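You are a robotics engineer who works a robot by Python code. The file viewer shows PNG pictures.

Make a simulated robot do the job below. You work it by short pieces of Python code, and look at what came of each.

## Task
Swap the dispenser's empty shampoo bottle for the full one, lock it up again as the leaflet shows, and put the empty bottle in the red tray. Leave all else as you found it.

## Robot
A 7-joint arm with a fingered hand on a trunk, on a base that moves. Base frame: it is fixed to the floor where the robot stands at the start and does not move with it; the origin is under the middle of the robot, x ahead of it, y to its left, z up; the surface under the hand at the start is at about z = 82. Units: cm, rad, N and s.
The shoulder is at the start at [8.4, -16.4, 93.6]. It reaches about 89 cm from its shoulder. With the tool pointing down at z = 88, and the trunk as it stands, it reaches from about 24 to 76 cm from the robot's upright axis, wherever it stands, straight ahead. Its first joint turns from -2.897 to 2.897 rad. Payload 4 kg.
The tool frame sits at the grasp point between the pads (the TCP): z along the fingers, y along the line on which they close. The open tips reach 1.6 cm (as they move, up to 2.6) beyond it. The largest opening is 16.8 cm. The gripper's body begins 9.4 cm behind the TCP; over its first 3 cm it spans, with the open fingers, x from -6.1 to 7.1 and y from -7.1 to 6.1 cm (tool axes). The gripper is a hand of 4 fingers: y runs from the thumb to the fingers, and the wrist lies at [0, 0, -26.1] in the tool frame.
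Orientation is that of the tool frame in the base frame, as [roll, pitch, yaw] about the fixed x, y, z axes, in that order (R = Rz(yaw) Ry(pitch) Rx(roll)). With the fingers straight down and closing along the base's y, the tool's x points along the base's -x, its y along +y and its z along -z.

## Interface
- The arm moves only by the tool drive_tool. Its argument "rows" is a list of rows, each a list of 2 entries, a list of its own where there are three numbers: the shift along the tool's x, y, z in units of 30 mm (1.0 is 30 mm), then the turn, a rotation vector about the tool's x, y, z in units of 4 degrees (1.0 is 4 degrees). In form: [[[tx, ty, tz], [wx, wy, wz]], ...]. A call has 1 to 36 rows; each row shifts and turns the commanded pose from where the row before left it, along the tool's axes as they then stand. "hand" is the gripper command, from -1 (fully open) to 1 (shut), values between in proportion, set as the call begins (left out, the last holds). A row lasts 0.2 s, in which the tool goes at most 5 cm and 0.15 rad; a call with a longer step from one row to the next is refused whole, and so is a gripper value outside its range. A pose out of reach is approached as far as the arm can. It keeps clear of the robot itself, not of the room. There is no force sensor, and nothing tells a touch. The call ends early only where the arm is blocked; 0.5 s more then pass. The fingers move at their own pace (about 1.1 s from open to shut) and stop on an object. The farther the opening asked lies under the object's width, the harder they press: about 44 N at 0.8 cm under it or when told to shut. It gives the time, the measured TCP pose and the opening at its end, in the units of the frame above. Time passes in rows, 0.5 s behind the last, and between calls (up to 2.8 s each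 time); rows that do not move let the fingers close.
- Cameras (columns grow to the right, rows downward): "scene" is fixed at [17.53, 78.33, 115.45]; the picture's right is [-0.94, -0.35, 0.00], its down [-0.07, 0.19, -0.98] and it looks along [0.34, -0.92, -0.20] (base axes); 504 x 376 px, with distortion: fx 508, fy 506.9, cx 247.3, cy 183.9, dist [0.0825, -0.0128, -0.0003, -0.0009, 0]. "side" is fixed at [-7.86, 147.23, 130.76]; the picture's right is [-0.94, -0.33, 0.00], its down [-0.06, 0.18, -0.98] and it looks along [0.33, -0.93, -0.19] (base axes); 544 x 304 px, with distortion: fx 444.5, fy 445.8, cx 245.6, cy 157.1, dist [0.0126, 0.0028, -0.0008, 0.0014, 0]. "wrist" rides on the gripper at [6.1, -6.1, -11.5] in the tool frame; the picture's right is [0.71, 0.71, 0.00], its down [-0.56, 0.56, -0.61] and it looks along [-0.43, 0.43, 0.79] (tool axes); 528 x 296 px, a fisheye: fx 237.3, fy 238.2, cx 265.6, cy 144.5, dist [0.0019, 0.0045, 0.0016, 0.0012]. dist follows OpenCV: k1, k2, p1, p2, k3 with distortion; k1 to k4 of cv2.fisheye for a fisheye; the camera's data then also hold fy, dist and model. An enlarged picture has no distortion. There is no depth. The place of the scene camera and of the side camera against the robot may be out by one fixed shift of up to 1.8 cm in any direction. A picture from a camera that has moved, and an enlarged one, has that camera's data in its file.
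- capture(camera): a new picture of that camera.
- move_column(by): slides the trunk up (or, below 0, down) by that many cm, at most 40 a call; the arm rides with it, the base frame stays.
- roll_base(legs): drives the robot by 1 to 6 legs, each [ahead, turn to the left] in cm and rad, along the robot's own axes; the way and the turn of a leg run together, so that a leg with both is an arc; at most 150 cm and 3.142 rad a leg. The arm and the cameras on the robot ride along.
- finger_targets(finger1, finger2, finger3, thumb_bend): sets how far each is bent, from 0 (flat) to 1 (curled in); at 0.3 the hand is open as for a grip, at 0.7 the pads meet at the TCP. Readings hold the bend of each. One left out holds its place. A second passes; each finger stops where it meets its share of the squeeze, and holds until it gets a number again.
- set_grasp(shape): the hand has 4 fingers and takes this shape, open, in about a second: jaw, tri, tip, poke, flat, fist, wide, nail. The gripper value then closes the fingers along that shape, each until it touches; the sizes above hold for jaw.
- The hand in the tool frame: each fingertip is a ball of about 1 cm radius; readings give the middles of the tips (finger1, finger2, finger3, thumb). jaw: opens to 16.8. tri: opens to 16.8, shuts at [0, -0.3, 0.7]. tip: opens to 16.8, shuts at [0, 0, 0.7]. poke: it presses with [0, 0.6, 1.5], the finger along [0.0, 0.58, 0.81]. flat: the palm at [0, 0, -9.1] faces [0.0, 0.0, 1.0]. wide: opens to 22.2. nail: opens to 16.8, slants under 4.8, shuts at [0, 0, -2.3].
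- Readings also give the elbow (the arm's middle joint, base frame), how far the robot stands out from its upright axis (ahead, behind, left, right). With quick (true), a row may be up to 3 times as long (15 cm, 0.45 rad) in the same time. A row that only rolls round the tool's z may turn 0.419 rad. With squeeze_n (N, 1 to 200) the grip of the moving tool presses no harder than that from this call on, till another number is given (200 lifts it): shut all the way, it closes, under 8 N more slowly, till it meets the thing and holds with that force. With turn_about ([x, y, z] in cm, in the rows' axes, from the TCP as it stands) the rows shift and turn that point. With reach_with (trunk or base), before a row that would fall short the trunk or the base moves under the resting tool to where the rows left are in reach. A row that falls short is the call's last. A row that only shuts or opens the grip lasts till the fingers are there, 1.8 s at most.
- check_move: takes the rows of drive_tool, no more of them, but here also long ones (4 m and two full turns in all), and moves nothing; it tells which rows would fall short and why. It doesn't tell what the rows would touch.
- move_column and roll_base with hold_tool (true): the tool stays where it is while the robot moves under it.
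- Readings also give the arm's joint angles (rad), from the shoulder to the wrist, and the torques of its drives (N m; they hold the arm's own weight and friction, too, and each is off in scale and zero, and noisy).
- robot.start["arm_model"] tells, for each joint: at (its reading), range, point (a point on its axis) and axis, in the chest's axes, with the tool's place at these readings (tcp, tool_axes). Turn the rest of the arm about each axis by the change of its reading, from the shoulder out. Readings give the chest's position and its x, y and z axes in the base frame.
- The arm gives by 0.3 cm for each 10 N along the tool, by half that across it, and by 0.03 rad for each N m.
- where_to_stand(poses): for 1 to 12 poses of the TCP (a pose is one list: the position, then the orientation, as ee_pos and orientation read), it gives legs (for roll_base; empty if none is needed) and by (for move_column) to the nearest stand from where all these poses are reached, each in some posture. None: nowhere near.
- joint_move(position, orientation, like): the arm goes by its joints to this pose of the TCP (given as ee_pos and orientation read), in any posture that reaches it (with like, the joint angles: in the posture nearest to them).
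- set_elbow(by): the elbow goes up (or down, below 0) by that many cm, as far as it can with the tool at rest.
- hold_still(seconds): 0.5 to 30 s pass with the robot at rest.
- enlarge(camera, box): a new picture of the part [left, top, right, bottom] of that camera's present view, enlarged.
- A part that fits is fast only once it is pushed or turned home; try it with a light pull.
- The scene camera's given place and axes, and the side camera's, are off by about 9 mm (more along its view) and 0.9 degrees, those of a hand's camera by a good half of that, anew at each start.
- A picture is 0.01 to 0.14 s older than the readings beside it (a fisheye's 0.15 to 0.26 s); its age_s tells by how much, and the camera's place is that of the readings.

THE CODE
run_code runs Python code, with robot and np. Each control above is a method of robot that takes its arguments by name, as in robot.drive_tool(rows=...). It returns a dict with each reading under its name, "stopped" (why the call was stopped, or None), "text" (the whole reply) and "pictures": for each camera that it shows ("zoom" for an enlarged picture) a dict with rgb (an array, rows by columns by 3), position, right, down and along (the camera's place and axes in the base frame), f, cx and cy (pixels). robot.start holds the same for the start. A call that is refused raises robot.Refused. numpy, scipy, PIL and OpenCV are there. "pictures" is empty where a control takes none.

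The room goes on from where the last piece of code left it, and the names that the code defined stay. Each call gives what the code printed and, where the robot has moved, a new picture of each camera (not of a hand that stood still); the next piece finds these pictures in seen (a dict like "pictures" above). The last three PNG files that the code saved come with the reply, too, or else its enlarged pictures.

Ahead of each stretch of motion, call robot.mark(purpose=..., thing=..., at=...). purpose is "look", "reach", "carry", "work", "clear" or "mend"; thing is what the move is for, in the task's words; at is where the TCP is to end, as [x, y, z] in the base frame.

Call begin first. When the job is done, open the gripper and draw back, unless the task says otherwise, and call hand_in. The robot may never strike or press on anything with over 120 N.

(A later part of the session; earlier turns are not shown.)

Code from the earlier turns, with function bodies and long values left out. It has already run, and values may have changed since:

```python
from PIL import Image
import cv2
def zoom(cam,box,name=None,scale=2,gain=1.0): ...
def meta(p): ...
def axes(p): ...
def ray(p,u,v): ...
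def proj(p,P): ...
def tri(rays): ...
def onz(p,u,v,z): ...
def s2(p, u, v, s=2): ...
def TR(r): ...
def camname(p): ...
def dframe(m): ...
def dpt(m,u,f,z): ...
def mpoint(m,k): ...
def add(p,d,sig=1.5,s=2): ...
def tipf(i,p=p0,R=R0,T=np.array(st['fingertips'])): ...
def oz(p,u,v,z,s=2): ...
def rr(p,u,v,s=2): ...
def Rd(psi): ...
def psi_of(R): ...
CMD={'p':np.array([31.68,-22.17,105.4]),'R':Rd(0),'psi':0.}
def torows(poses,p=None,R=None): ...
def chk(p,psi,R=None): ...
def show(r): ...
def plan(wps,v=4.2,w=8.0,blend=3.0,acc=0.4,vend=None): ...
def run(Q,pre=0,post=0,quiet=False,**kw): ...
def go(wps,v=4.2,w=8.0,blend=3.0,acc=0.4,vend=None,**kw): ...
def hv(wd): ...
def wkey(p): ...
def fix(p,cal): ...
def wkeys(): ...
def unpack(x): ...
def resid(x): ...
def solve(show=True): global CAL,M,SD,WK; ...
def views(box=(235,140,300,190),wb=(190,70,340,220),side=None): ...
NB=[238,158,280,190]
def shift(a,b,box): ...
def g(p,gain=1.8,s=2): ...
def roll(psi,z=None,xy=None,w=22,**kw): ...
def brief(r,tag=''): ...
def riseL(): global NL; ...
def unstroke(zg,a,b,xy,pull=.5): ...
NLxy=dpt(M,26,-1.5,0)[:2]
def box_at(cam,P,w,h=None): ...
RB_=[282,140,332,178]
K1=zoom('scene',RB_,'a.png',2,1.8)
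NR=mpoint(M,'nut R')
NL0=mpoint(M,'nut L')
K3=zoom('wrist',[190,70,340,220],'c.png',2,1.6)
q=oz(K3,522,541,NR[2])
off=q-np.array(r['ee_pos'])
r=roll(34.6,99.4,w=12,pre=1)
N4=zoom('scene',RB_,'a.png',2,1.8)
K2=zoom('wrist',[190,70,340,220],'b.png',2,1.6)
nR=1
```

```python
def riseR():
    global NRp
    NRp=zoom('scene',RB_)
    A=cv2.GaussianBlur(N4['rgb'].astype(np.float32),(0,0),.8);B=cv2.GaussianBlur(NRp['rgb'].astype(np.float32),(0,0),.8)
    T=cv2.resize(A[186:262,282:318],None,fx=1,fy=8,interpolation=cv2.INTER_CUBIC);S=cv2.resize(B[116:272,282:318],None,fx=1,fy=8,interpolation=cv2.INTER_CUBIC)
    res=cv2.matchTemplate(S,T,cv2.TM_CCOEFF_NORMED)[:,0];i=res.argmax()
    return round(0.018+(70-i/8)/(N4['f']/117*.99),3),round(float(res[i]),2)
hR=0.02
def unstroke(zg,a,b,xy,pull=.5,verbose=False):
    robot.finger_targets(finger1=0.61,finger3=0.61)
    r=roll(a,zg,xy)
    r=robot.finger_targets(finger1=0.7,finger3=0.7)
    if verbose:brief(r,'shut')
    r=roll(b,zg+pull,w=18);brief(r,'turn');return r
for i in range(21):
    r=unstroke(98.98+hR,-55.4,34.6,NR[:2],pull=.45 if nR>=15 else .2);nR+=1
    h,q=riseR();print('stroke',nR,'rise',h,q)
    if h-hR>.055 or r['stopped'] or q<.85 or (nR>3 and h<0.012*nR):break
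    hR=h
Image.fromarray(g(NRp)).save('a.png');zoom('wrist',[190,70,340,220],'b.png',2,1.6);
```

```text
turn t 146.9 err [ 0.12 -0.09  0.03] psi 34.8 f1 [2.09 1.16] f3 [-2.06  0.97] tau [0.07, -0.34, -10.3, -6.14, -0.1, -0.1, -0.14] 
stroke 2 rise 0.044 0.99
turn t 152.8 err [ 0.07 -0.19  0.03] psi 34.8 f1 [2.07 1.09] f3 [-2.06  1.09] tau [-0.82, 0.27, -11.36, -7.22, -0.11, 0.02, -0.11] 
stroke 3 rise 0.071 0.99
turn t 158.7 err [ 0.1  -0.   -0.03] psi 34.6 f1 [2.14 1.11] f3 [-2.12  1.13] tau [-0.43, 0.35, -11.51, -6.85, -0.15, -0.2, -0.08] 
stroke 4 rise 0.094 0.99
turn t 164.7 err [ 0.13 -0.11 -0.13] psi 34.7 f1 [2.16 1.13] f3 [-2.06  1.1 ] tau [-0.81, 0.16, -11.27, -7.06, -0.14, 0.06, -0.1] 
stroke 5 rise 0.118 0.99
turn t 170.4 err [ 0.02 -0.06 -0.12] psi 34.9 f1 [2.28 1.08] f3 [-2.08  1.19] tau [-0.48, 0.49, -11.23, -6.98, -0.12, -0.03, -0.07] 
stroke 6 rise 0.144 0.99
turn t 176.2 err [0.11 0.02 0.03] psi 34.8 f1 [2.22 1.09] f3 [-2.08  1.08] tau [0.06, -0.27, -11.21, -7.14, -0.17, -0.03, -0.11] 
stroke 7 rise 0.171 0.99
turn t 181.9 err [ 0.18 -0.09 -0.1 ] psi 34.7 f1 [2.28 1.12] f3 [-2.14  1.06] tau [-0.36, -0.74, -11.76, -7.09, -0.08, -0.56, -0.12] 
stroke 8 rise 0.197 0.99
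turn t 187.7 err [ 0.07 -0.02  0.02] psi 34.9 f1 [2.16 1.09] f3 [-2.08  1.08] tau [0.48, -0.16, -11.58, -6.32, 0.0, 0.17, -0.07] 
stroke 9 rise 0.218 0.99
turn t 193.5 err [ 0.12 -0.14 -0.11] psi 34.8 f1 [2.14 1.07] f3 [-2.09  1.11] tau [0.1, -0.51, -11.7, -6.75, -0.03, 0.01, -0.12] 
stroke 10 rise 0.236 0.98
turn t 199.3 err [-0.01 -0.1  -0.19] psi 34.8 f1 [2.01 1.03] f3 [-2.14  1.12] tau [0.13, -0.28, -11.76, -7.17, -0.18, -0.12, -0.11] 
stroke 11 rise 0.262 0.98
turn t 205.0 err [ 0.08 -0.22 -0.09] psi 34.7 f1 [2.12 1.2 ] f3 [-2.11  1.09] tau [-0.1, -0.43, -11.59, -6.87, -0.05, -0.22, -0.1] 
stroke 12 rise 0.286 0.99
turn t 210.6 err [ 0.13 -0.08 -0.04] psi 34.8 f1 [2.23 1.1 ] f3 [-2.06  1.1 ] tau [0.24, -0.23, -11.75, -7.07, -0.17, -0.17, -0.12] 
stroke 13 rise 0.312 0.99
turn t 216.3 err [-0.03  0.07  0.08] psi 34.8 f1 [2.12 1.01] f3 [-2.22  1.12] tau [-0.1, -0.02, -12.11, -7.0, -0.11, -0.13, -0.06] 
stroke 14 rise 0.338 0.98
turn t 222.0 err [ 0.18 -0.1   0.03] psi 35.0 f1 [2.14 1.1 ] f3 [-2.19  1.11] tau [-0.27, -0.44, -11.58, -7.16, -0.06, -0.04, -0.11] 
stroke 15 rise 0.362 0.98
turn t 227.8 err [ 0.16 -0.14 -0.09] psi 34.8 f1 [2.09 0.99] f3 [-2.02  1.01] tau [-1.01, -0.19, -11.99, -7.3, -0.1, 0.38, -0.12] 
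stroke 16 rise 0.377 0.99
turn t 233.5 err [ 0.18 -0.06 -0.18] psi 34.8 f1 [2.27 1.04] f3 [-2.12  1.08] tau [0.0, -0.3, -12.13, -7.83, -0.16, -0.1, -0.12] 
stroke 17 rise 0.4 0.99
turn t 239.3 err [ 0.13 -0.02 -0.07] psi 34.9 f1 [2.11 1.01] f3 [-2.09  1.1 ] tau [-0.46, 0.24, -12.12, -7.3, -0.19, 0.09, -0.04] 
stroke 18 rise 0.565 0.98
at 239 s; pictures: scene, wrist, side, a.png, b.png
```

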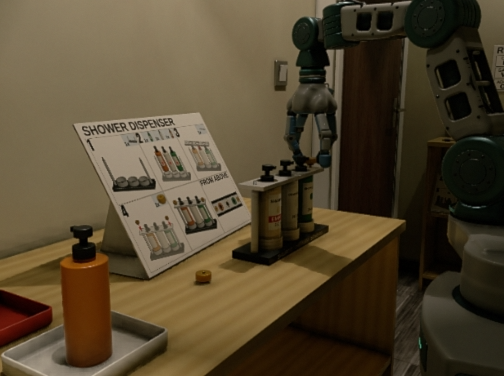

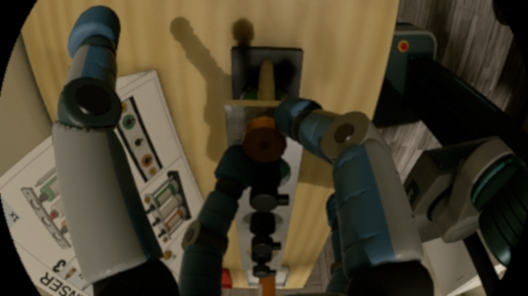

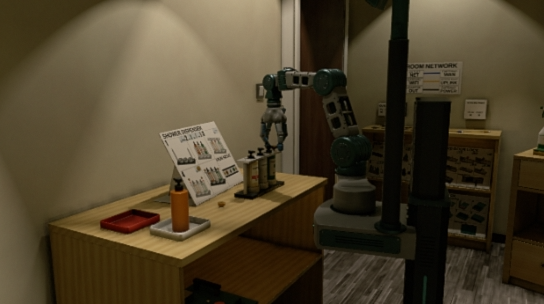

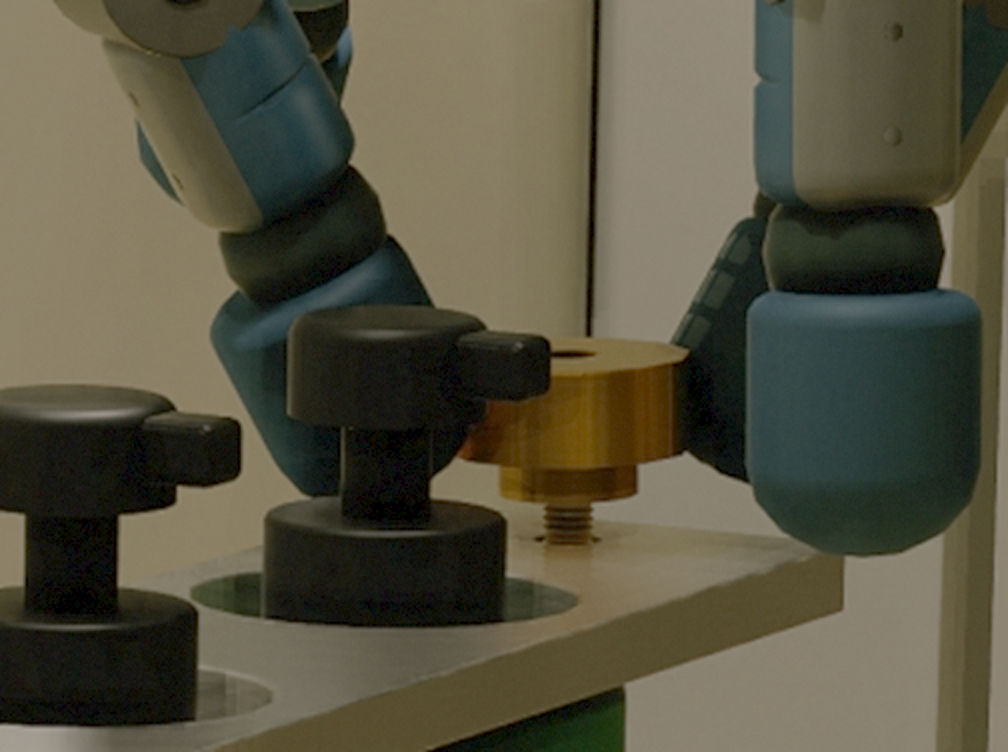

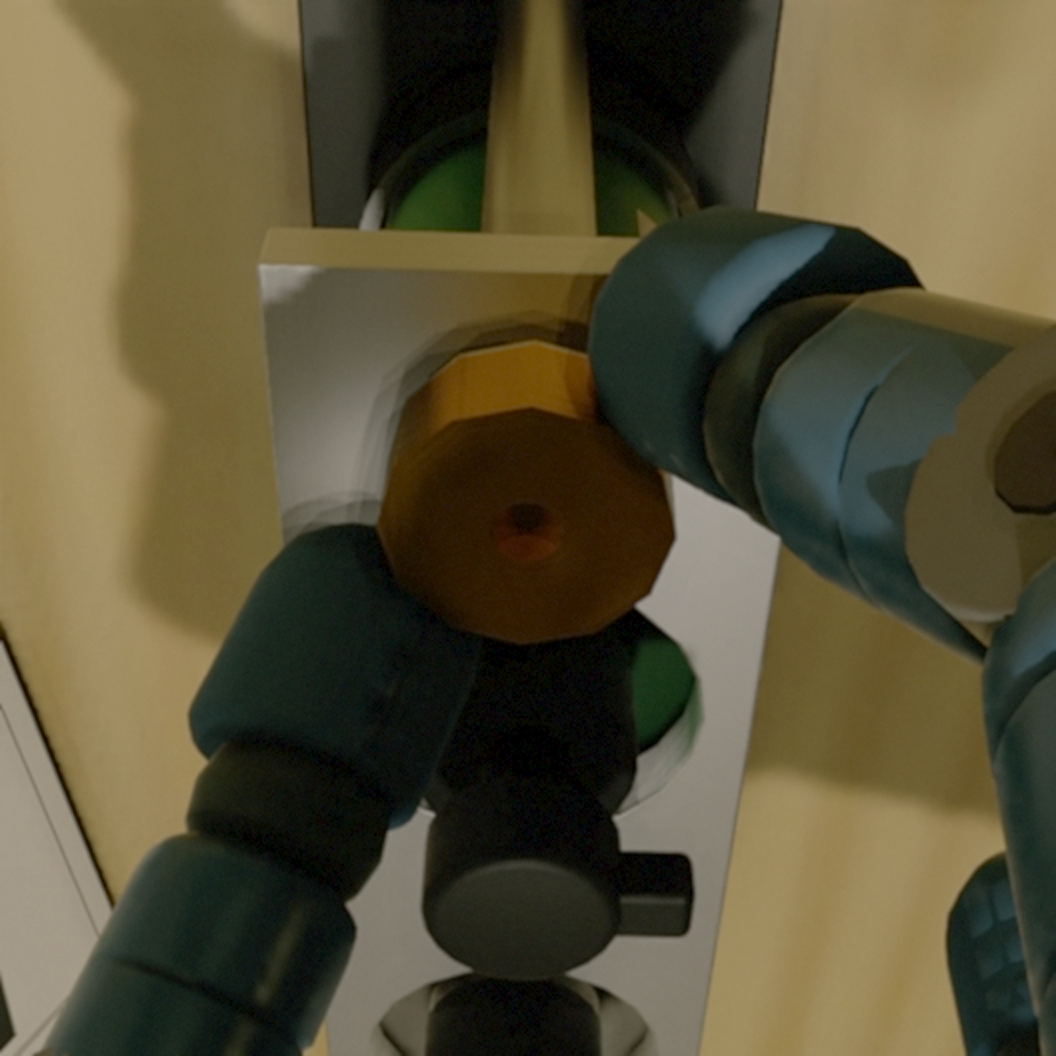

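```python
REF_R=zoom('wrist',[190,70,340,220])
CMD['p']=CMD['p']+[.11,-.08,-.05]
NRxy=dpt(M,33,-1.5,0)[:2];print(NRxy)
robot.mark(purpose='carry',thing='right thumb nut',at=[*map(float,NRxy),84.3])
c=CMD['p'].copy()
r=go([(c[0],c[1],101.2,34.6),(c[0],c[1],104.3,34.6),(*dpt(M,28,-1.3,0)[:2],104.3,-60),(*NRxy,93,-60),(*NRxy,84.65,-60)],v=4,acc=.2,vend=.15,blend=5)
TRbox=box_at('scene',np.r_[NRxy,83.5],70)
K1=zoom('scene',TRbox,'a.png',2,1.8);K2=zoom('wrist',[190,70,340,220],'b.png',2,1.6)
```

```text
[54.832  8.844]
t 244.3 pos [54.71, 8.96, 84.55] psi -59.79 ori [3.138, -0.003, 2.098] w 10.08 stopped None
  tips [[2.11, -0.01, 1.01], [-0.06, 8.28, 0.7], [-2.09, -0.06, 1.1], [-0.01, -11.32, -0.33]] bend [0.63, 0.35, 0.63, 0.16]
  q [0.403, -0.833, 0.328, 1.895, -0.003, 0.915, -0.094] tau [-0.06, 0.0, -11.37, -6.45, -0.08, 0.04, -0.12] trunk [-50.0, 9.0]
  cmd [54.832  8.844 84.65 ] -60.0 err [-0.122  0.116 -0.1  ] rows 23
at 244 s; pictures: scene, wrist, side, a.png, b.png
```

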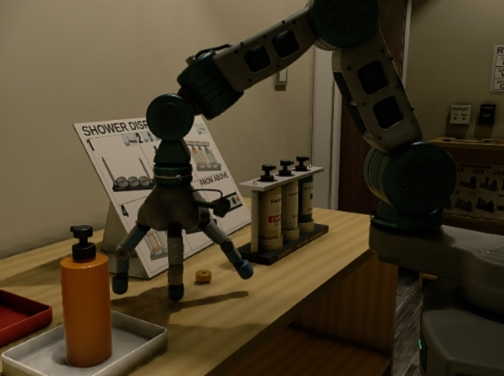

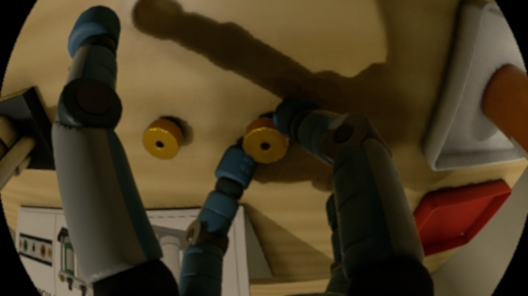

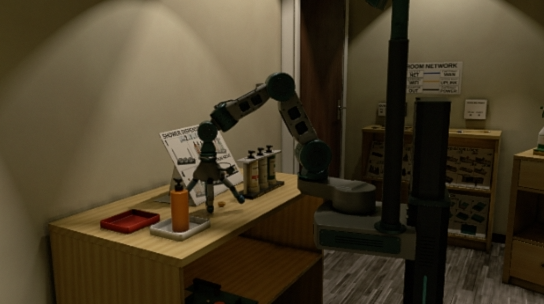

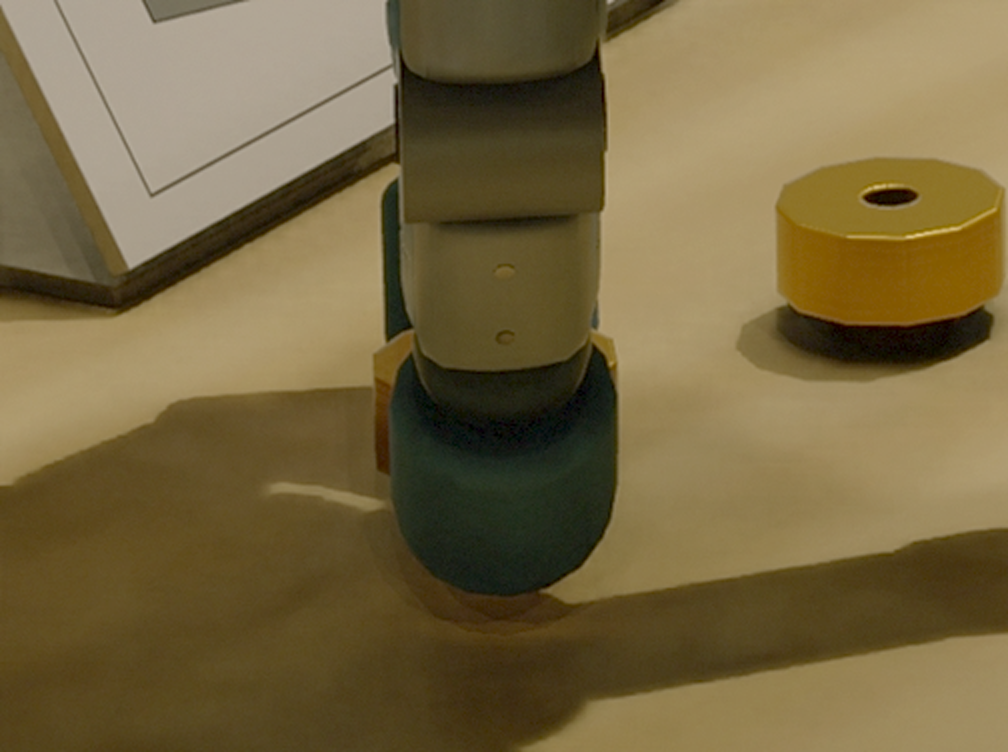

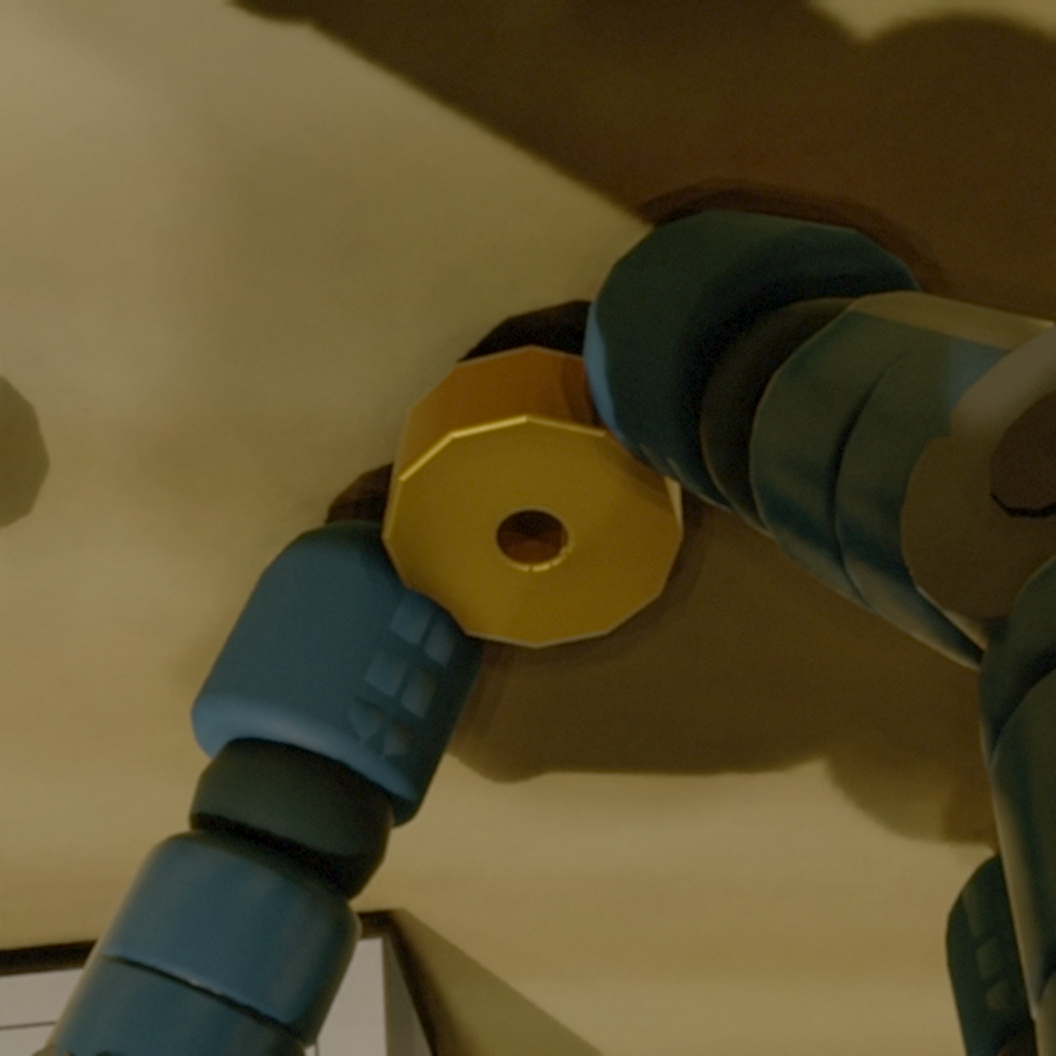

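```python
r=go([(*NRxy,84.27,-60)],v=.3,acc=.5,post=1)
robot.mark(purpose='clear',thing='right thumb nut',at=[*map(float,NRxy),84.3])
r=robot.finger_targets(finger1=0.6,finger3=0.6);show(r);rPR=r
NRT=zoom('wrist',[190,70,340,220],'b.png',2,1.6)
ST1=zoom('scene',NB,'a.png',2,1.8);ST2=zoom('scene',RB_,'c.png',2,1.8)
```

```text
t 245.6 pos [54.91, 8.85, 84.29] psi -59.79 ori [3.138, -0.003, 2.098] w 10.08 stopped None
  tips [[2.11, -0.01, 1.01], [-0.06, 8.28, 0.7], [-2.09, -0.06, 1.1], [-0.01, -11.32, -0.33]] bend [0.63, 0.35, 0.63, 0.16]
  q [0.405, -0.831, 0.335, 1.901, -0.003, 0.904, -0.098] tau [-0.77, -0.03, -11.4, -6.36, -0.06, 0.15, -0.07] trunk [-50.0, 9.0]
  cmd [54.832  8.844 84.27 ] -60.0 err [0.078 0.006 0.02 ] rows 4
t 246.8 pos [54.9, 8.85, 84.31] psi -59.79 ori [3.138, -0.003, 2.098] w 10.3 stopped None
  tips [[3.24, 0.0, 0.99], [-0.06, 8.28, 0.7], [-3.15, 0.02, 0.98], [-0.01, -11.32, -0.33]] bend [0.58, 0.35, 0.59, 0.16]
  q [0.405, -0.831, 0.333, 1.901, -0.003, 0.904, -0.098] tau [-0.38, -0.08, -11.36, -6.04, -0.13, 0.11, -0.08] trunk [-50.0, 9.0]
at 247 s; pictures: scene, wrist, side, b.png, a.png, c.png
```

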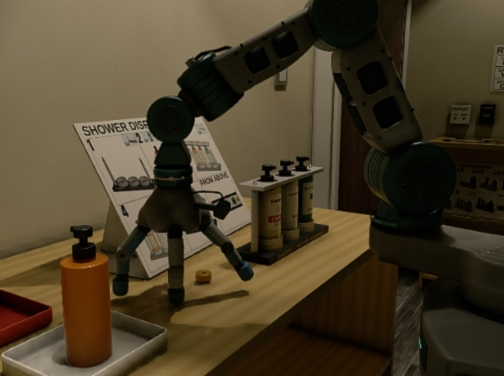

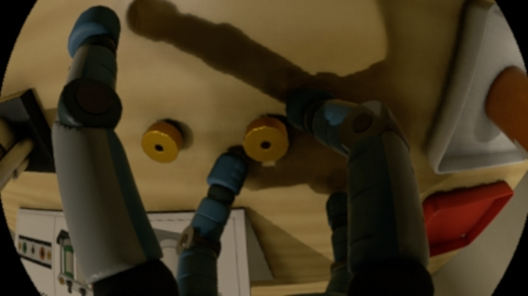

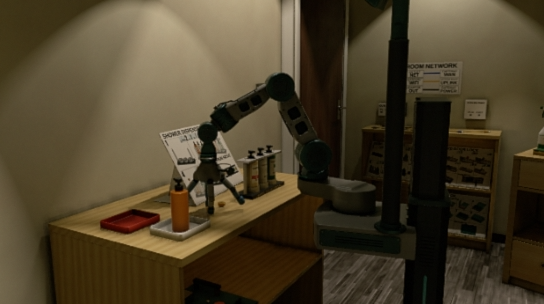

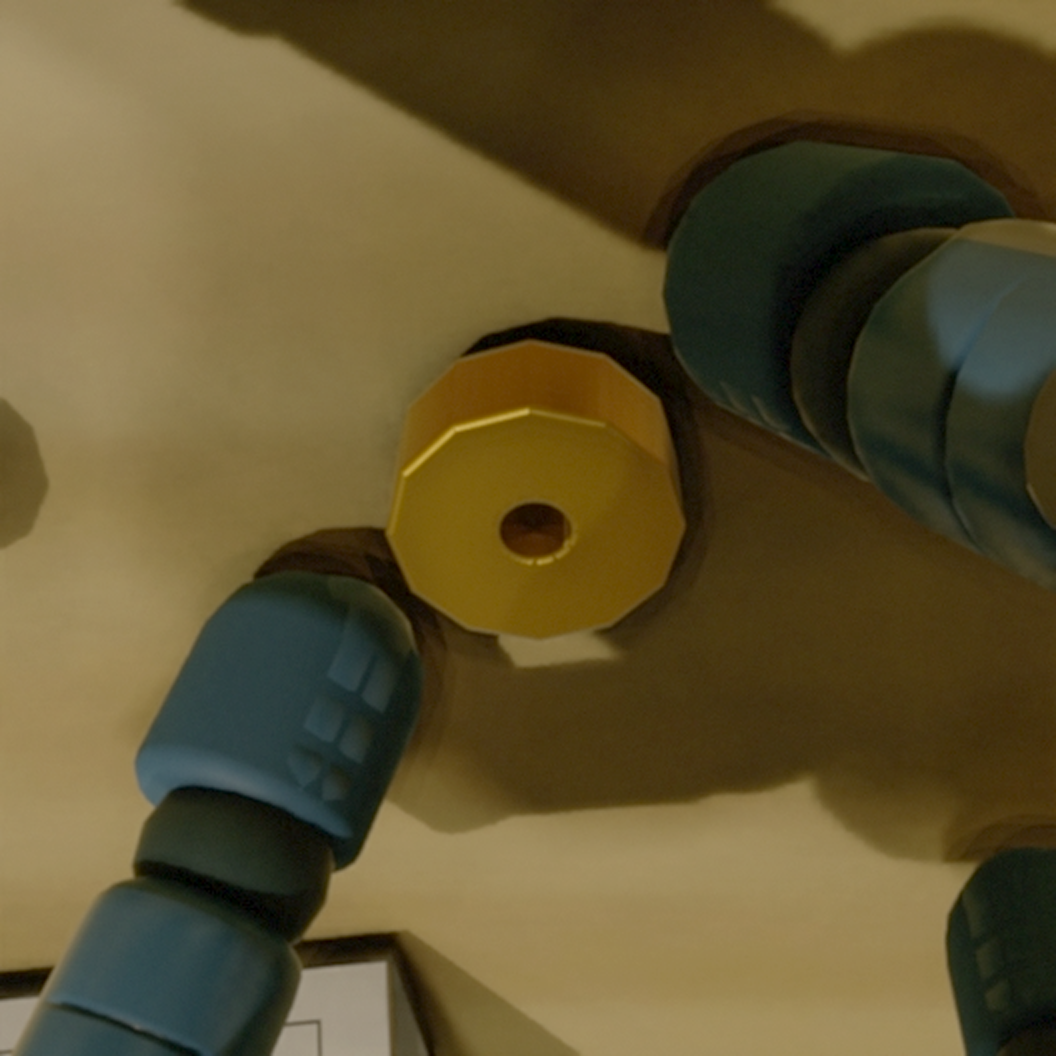

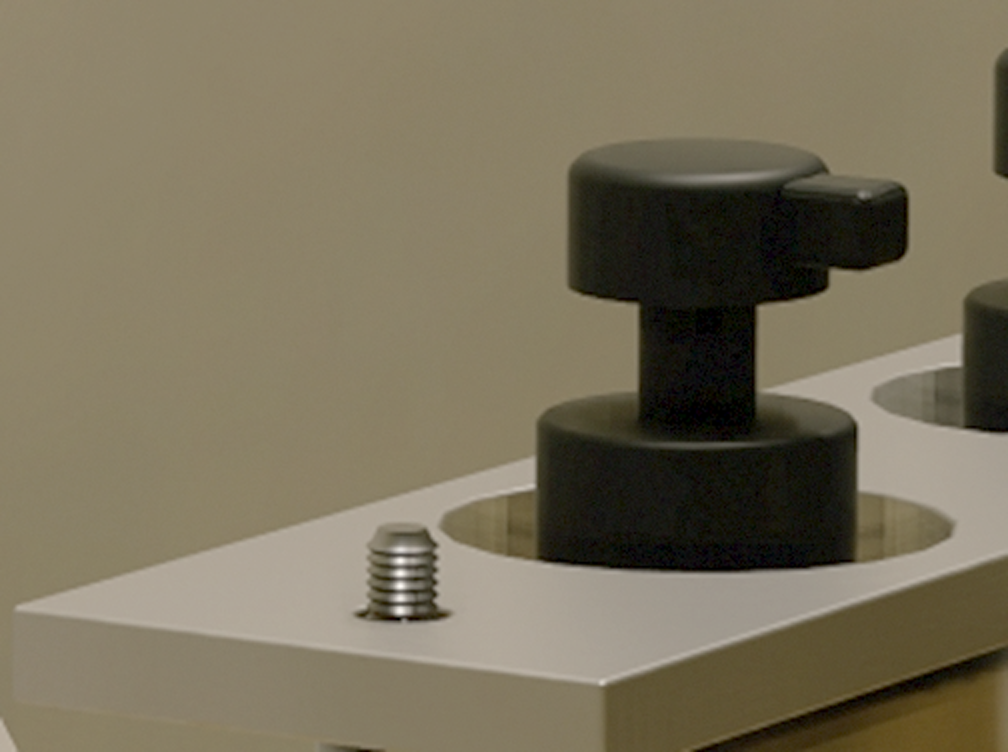

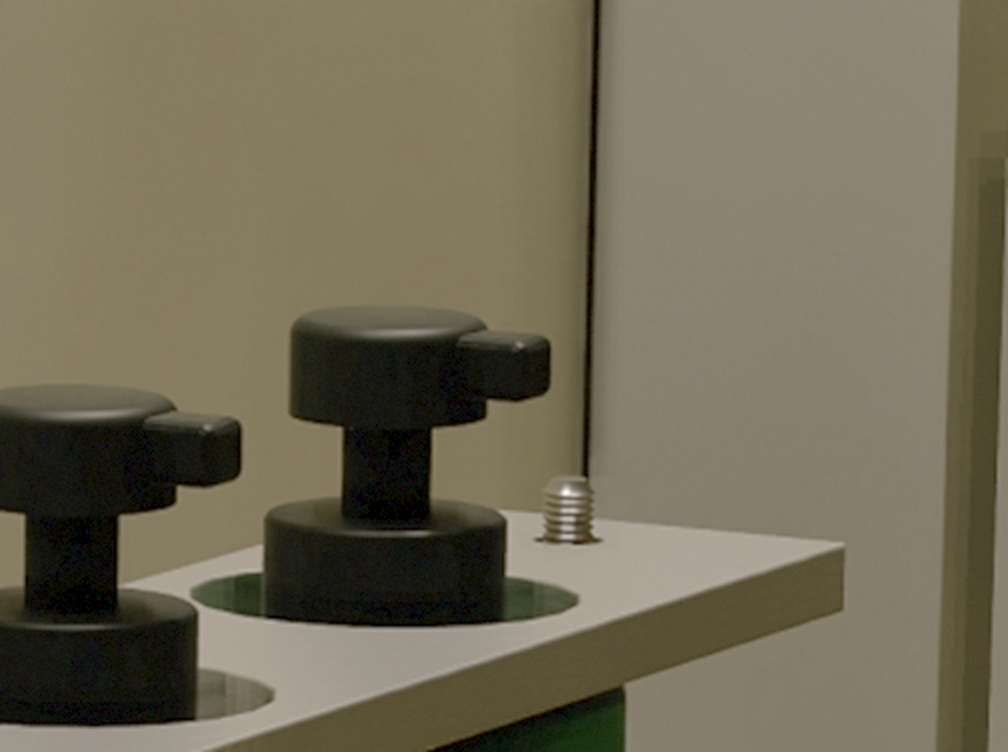

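```python
NRtab=oz(NRT,536,532,M['Z']+1.635);print('nut R on table',NRtab)
PC=dpt(M,0,0,0)[:2];PSI_P=np.degrees(M['yaw'])-45;print(PC,PSI_P)
robot.mark(purpose='reach',thing='top plate',at=[*map(float,PC),97.15])
r=go([(*NRxy,94,-60),(*dpt(M,27,-1,0)[:2],104,-59),(*PC,103.6,PSI_P)],v=4.2,acc=.3,blend=6)
r=robot.set_grasp(shape='jaw');show(r)
P0=zoom('wrist',[120,0,416,296],'b.png',2,1.6)
```

```text
nut R on table [54.78   8.951 83.574]
[ 46.169 -23.034] -57.600208576901146
t 250.1 pos [46.15, -22.94, 103.69] psi -57.67 ori [3.138, 0.0, 2.135] w 10.23 stopped None
  tips [[3.01, 0.01, 0.56], [-0.06, 8.28, 0.7], [-3.12, 0.05, 0.69], [-0.01, -11.32, -0.33]] bend [0.6, 0.35, 0.6, 0.16]
  q [0.929, -0.611, -0.03, 1.662, -0.028, 1.508, -0.855] tau [-0.75, -0.49, -7.38, -6.67, -0.14, -0.01, -0.08] trunk [-50.0, 9.0]
  cmd [ 46.169 -23.034 103.6  ] -57.600208576901146 err [-0.019  0.094  0.09 ] rows 14
t 251.0 pos [46.26, -23.0, 103.61] psi -57.67 ori [3.139, 0.003, 2.135] w 16.62 stopped None
  tips [[9.02, 0.01, 0.67], [-0.02, 9.28, 0.74], [-9.17, -0.03, 0.66], [0.11, -9.46, 0.6]] bend [0.31, 0.3, 0.31, 0.31]
  q [0.927, -0.614, -0.03, 1.663, -0.012, 1.506, -0.866] tau [-0.39, -0.13, -7.93, -7.03, -0.02, 0.1, -0.1] trunk [-50.0, 9.0]
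at 251 s; pictures: scene, wrist, side, b.png
```

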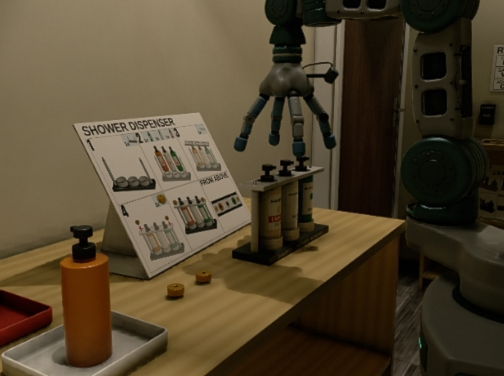

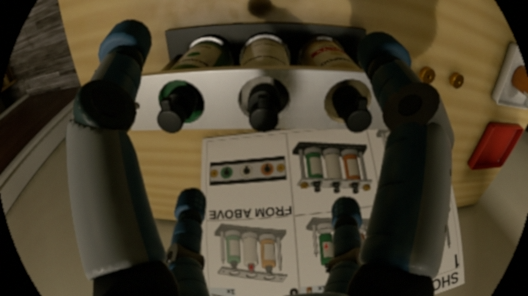

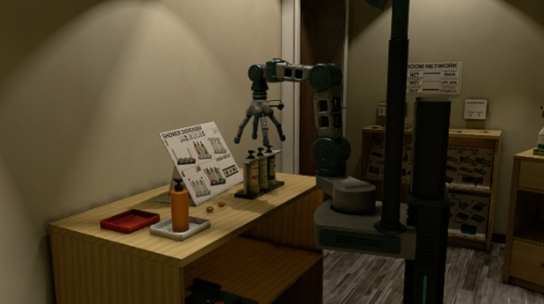

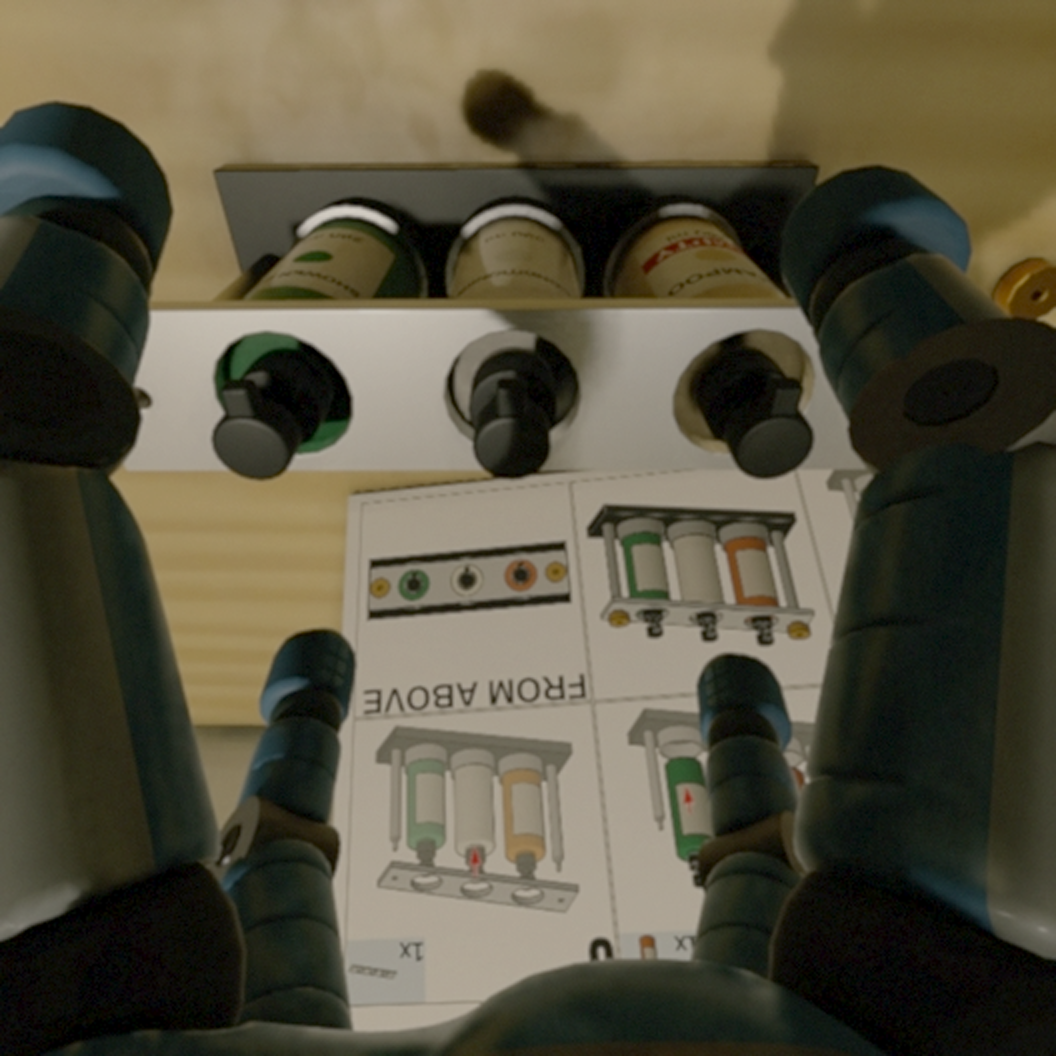

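```python
add(P0,{'pump 1':(775,447),'pump 3':(252,448),'base FR t':(216,170),'base FL t':(817,168)},3)
solve();PC=dpt(M,0,0,0)[:2]
CMD['p']=CMD['p']+[.04,.06,.04]
r=go([(*PC,97.15,PSI_P)],v=1.8,acc=.4,post=1,hand=hv(11.2),squeeze_n=20)
PB=[238,140,330,209]
P1=zoom('scene',PB,'a.png',2,1.8);P2=zoom('wrist',[120,0,416,296],'b.png',2,1.6)
```

```text
{'X': (46.174, 0.03), 'Y': (-23.041, 0.04), 'Z': (81.937, 0.07), 'yaw': (-0.22, 0.0), 'Lb': (26.839, 0.08), 'Wb': (8.428, 0.04), 'Hb': (1.478, 0.03), 'Lp': (26.533, 0.08), 'Wp': (5.564, 0.02), 'Zp': (14.933, 0.05), 'Tp': (0.754, 0.02), 'Dn': (11.803, 0.04), 'Zn': (16.566, 0.05), 'Db': (7.206, 0.03), 'Zb': (18.024, 0.05), 'fr': (0.22, 0.05)}
{'scene': array([ 0.331, -0.256,  0.529, -0.007,  0.001, -0.001]), 'side': array([-0.034,  0.321, -0.095, -0.003,  0.003, -0.017]), 'wrist': array([ 0.009, -0.816,  0.297,  0.002,  0.001,  0.004]), 'shift': array([-0.389, -0.442, -0.165])}
rms 0.5891083033741437 []
t 252.8 pos [46.15, -23.07, 97.11] psi -57.67 ori [3.139, 0.003, 2.135] w 11.23 stopped None
  tips [[6.51, -0.02, 0.67], [0.0, 6.48, 0.66], [-6.49, -0.1, 0.7], [-0.03, -6.45, 0.68]] bend [0.43, 0.43, 0.44, 0.43]
  q [0.948, -0.642, -0.009, 1.868, -0.002, 1.279, -0.867] tau [-0.45, -0.05, -7.68, -6.57, -0.08, 0.04, -0.09] trunk [-50.0, 9.0]
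  cmd [ 46.174 -23.041  97.15 ] -57.600208576901146 err [-0.024 -0.029 -0.04 ] rows 7
at 253 s; pictures: scene, wrist, side, a.png, b.png
```

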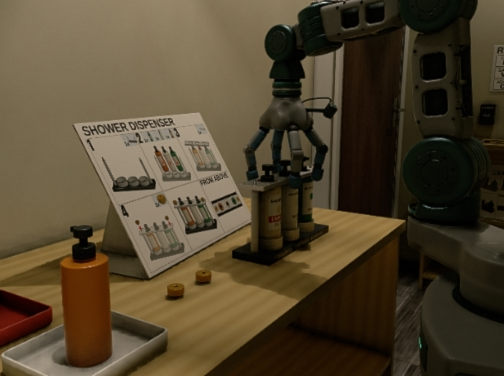

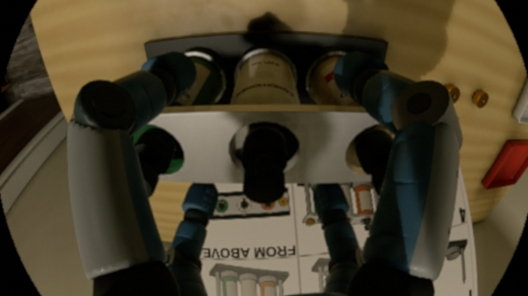

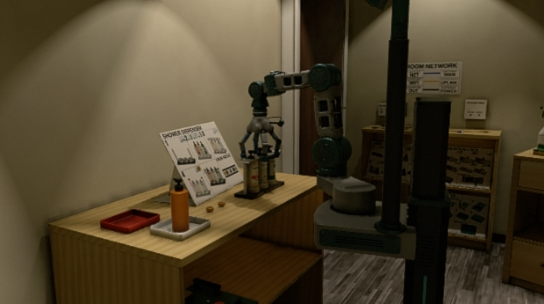

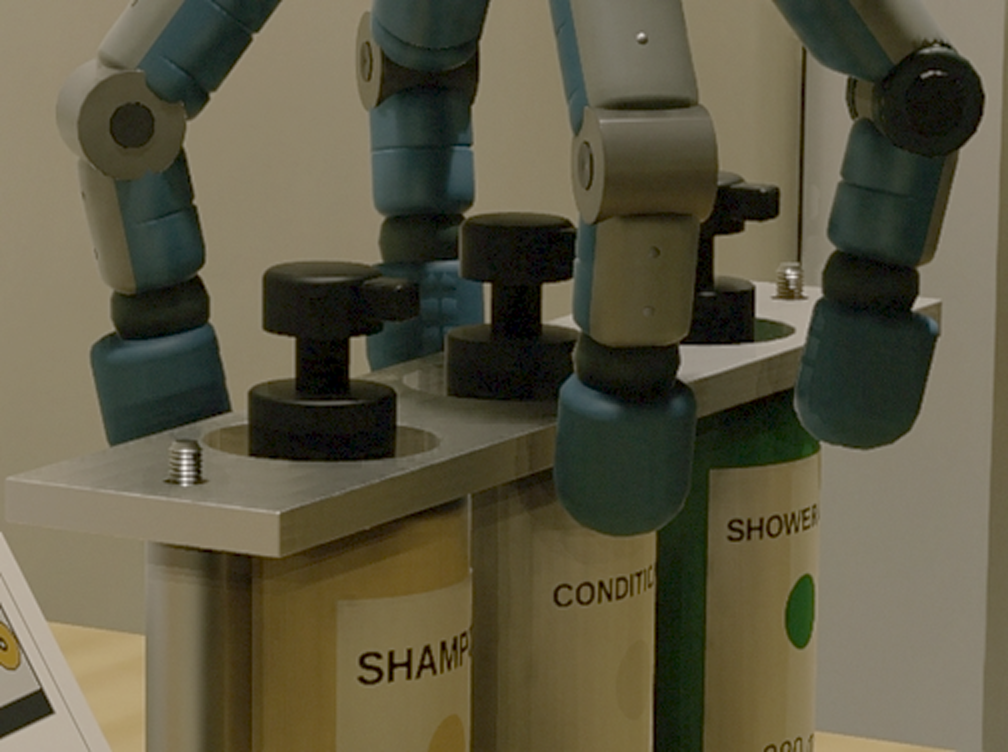

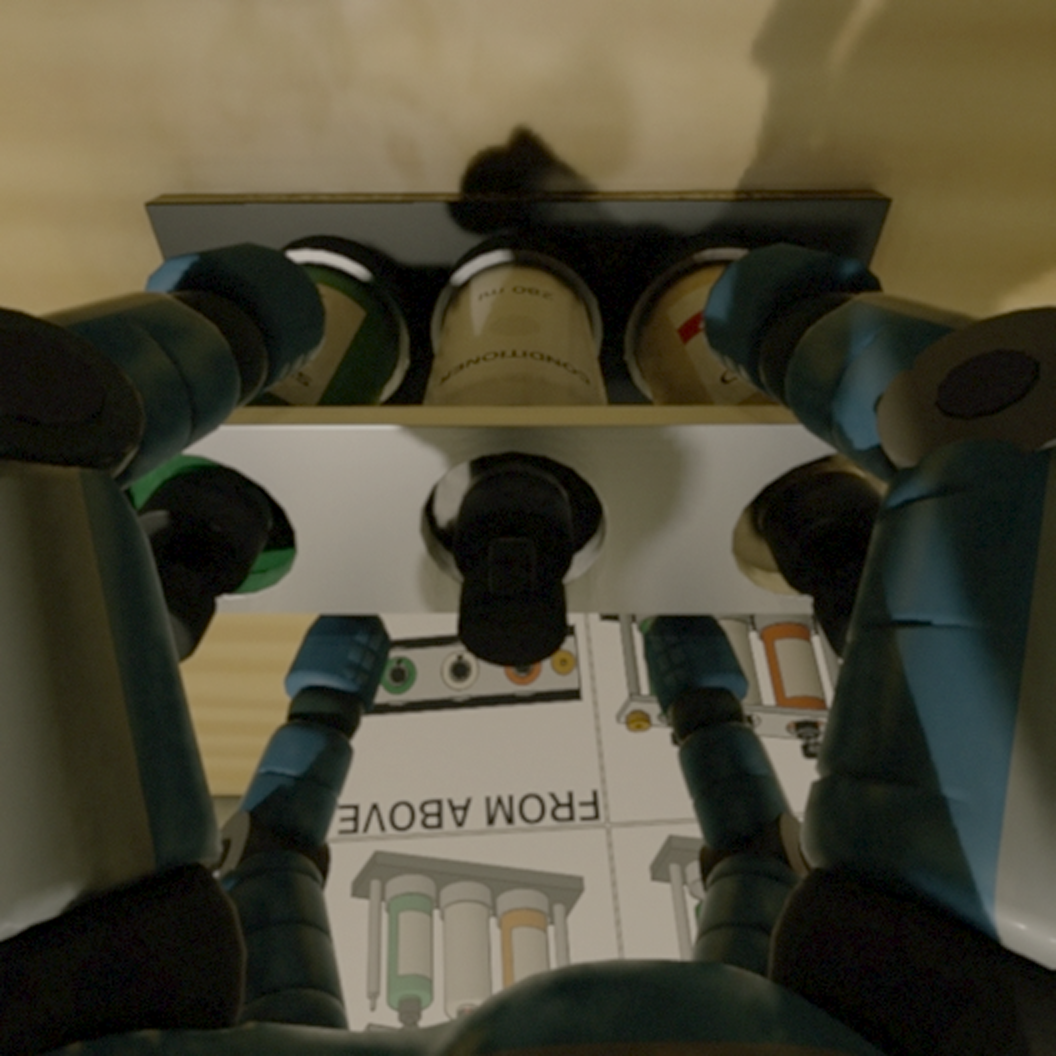

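```python
r=go([(*PC,97.78,PSI_P)],v=.5,acc=.6,quiet=True)
r=run([np.r_[CMD['p'],CMD['psi']]],hand=1,post=2)
P1=zoom('scene',PB,'a.png',2,1.8);P2=zoom('wrist',[120,0,416,296],'b.png',2,1.6)
```

```text
t 255.8 pos [46.15, -23.12, 97.57] psi -57.67 ori [3.139, 0.003, 2.135] w 7.81 stopped None
  tips [[4.83, 0.08, 0.65], [-0.01, 4.86, 0.74], [-4.99, -0.09, 0.63], [-0.03, -4.77, 0.6]] bend [0.52, 0.51, 0.51, 0.52]
  q [0.946, -0.639, -0.012, 1.854, -0.002, 1.297, -0.867] tau [-0.23, -0.06, -8.43, -7.24, -0.2, 0.03, -0.07] trunk [-50.0, 9.0]
  cmd [ 46.174 -23.041  97.78 ] -57.600208576901146 err [-0.024 -0.079 -0.21 ] rows 3
at 256 s; pictures: scene, wrist, side, a.png, b.png
```

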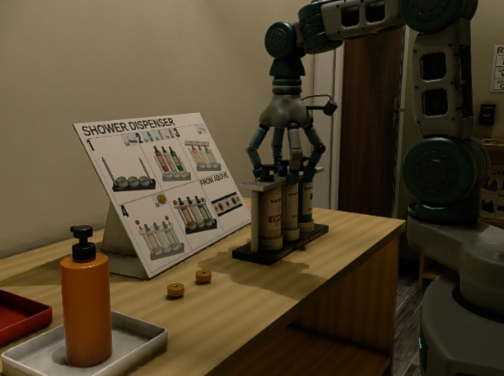

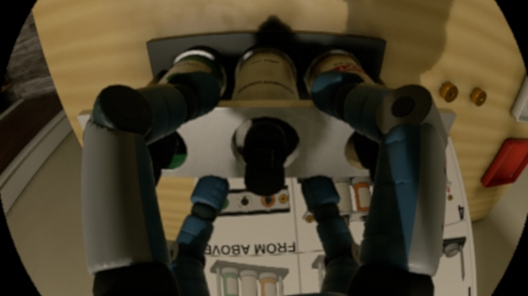

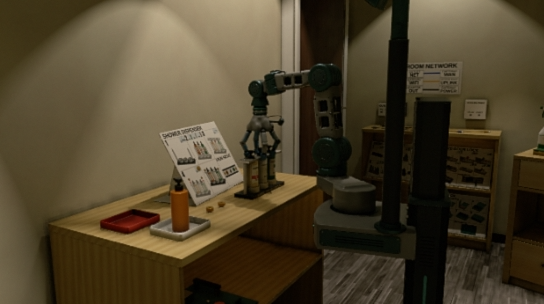

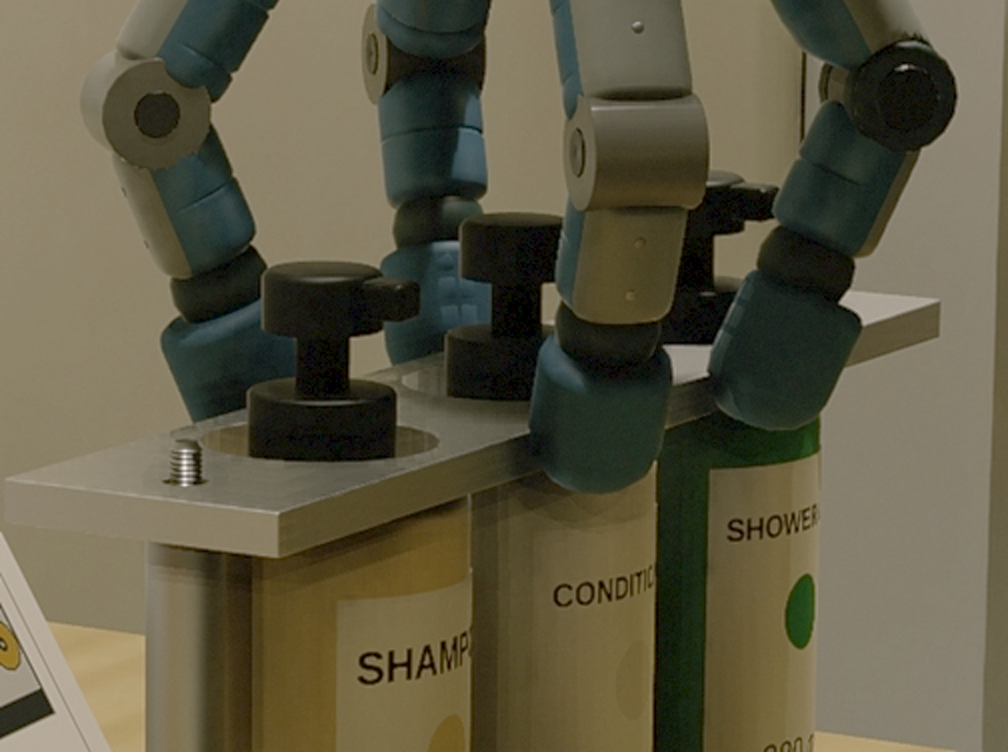

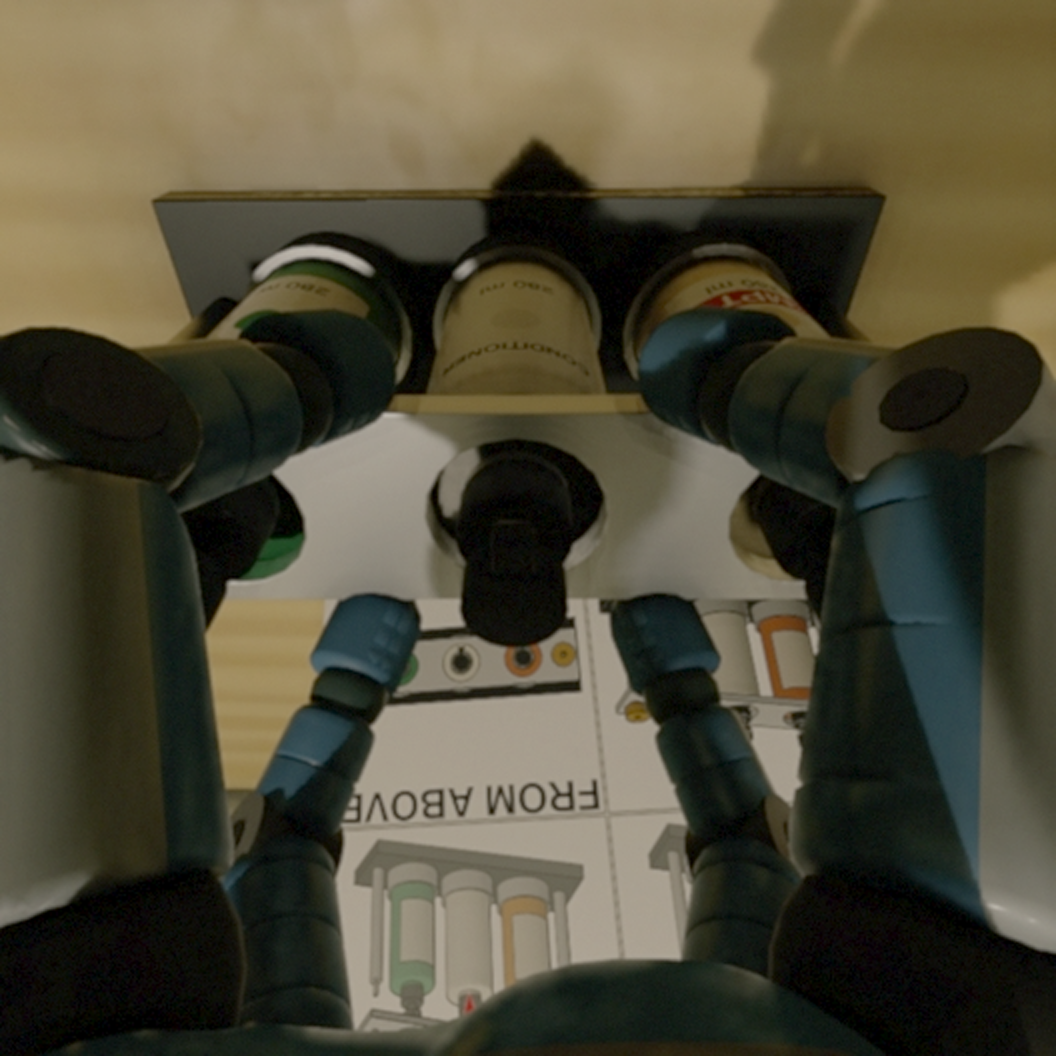

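```python
rPG=r;PG=P2
robot.mark(purpose='carry',thing='top plate',at=[*map(float,PC),98.4])
r=go([(*PC,98.4,PSI_P)],v=.3,acc=.6,post=1)
P3=zoom('scene',PB,'a.png',2,1.8);P4=zoom('wrist',[120,0,416,296],'b.png',2,1.6)
```

```text
t 257.1 pos [46.05, -23.06, 98.43] psi -57.67 ori [3.139, 0.003, 2.135] w 7.81 stopped None
  tips [[4.78, -0.03, 0.69], [-0.01, 4.86, 0.74], [-4.99, -0.09, 0.63], [-0.03, -4.77, 0.6]] bend [0.52, 0.51, 0.51, 0.52]
  q [0.942, -0.634, -0.017, 1.831, -0.002, 1.325, -0.871] tau [-0.73, -0.09, -8.41, -7.57, -0.04, 0.08, -0.1] trunk [-50.0, 9.0]
  cmd [ 46.174 -23.041  98.4  ] -57.600208576901146 err [-0.124 -0.019  0.03 ] rows 4
at 257 s; pictures: scene, wrist, side, a.png, b.png
```

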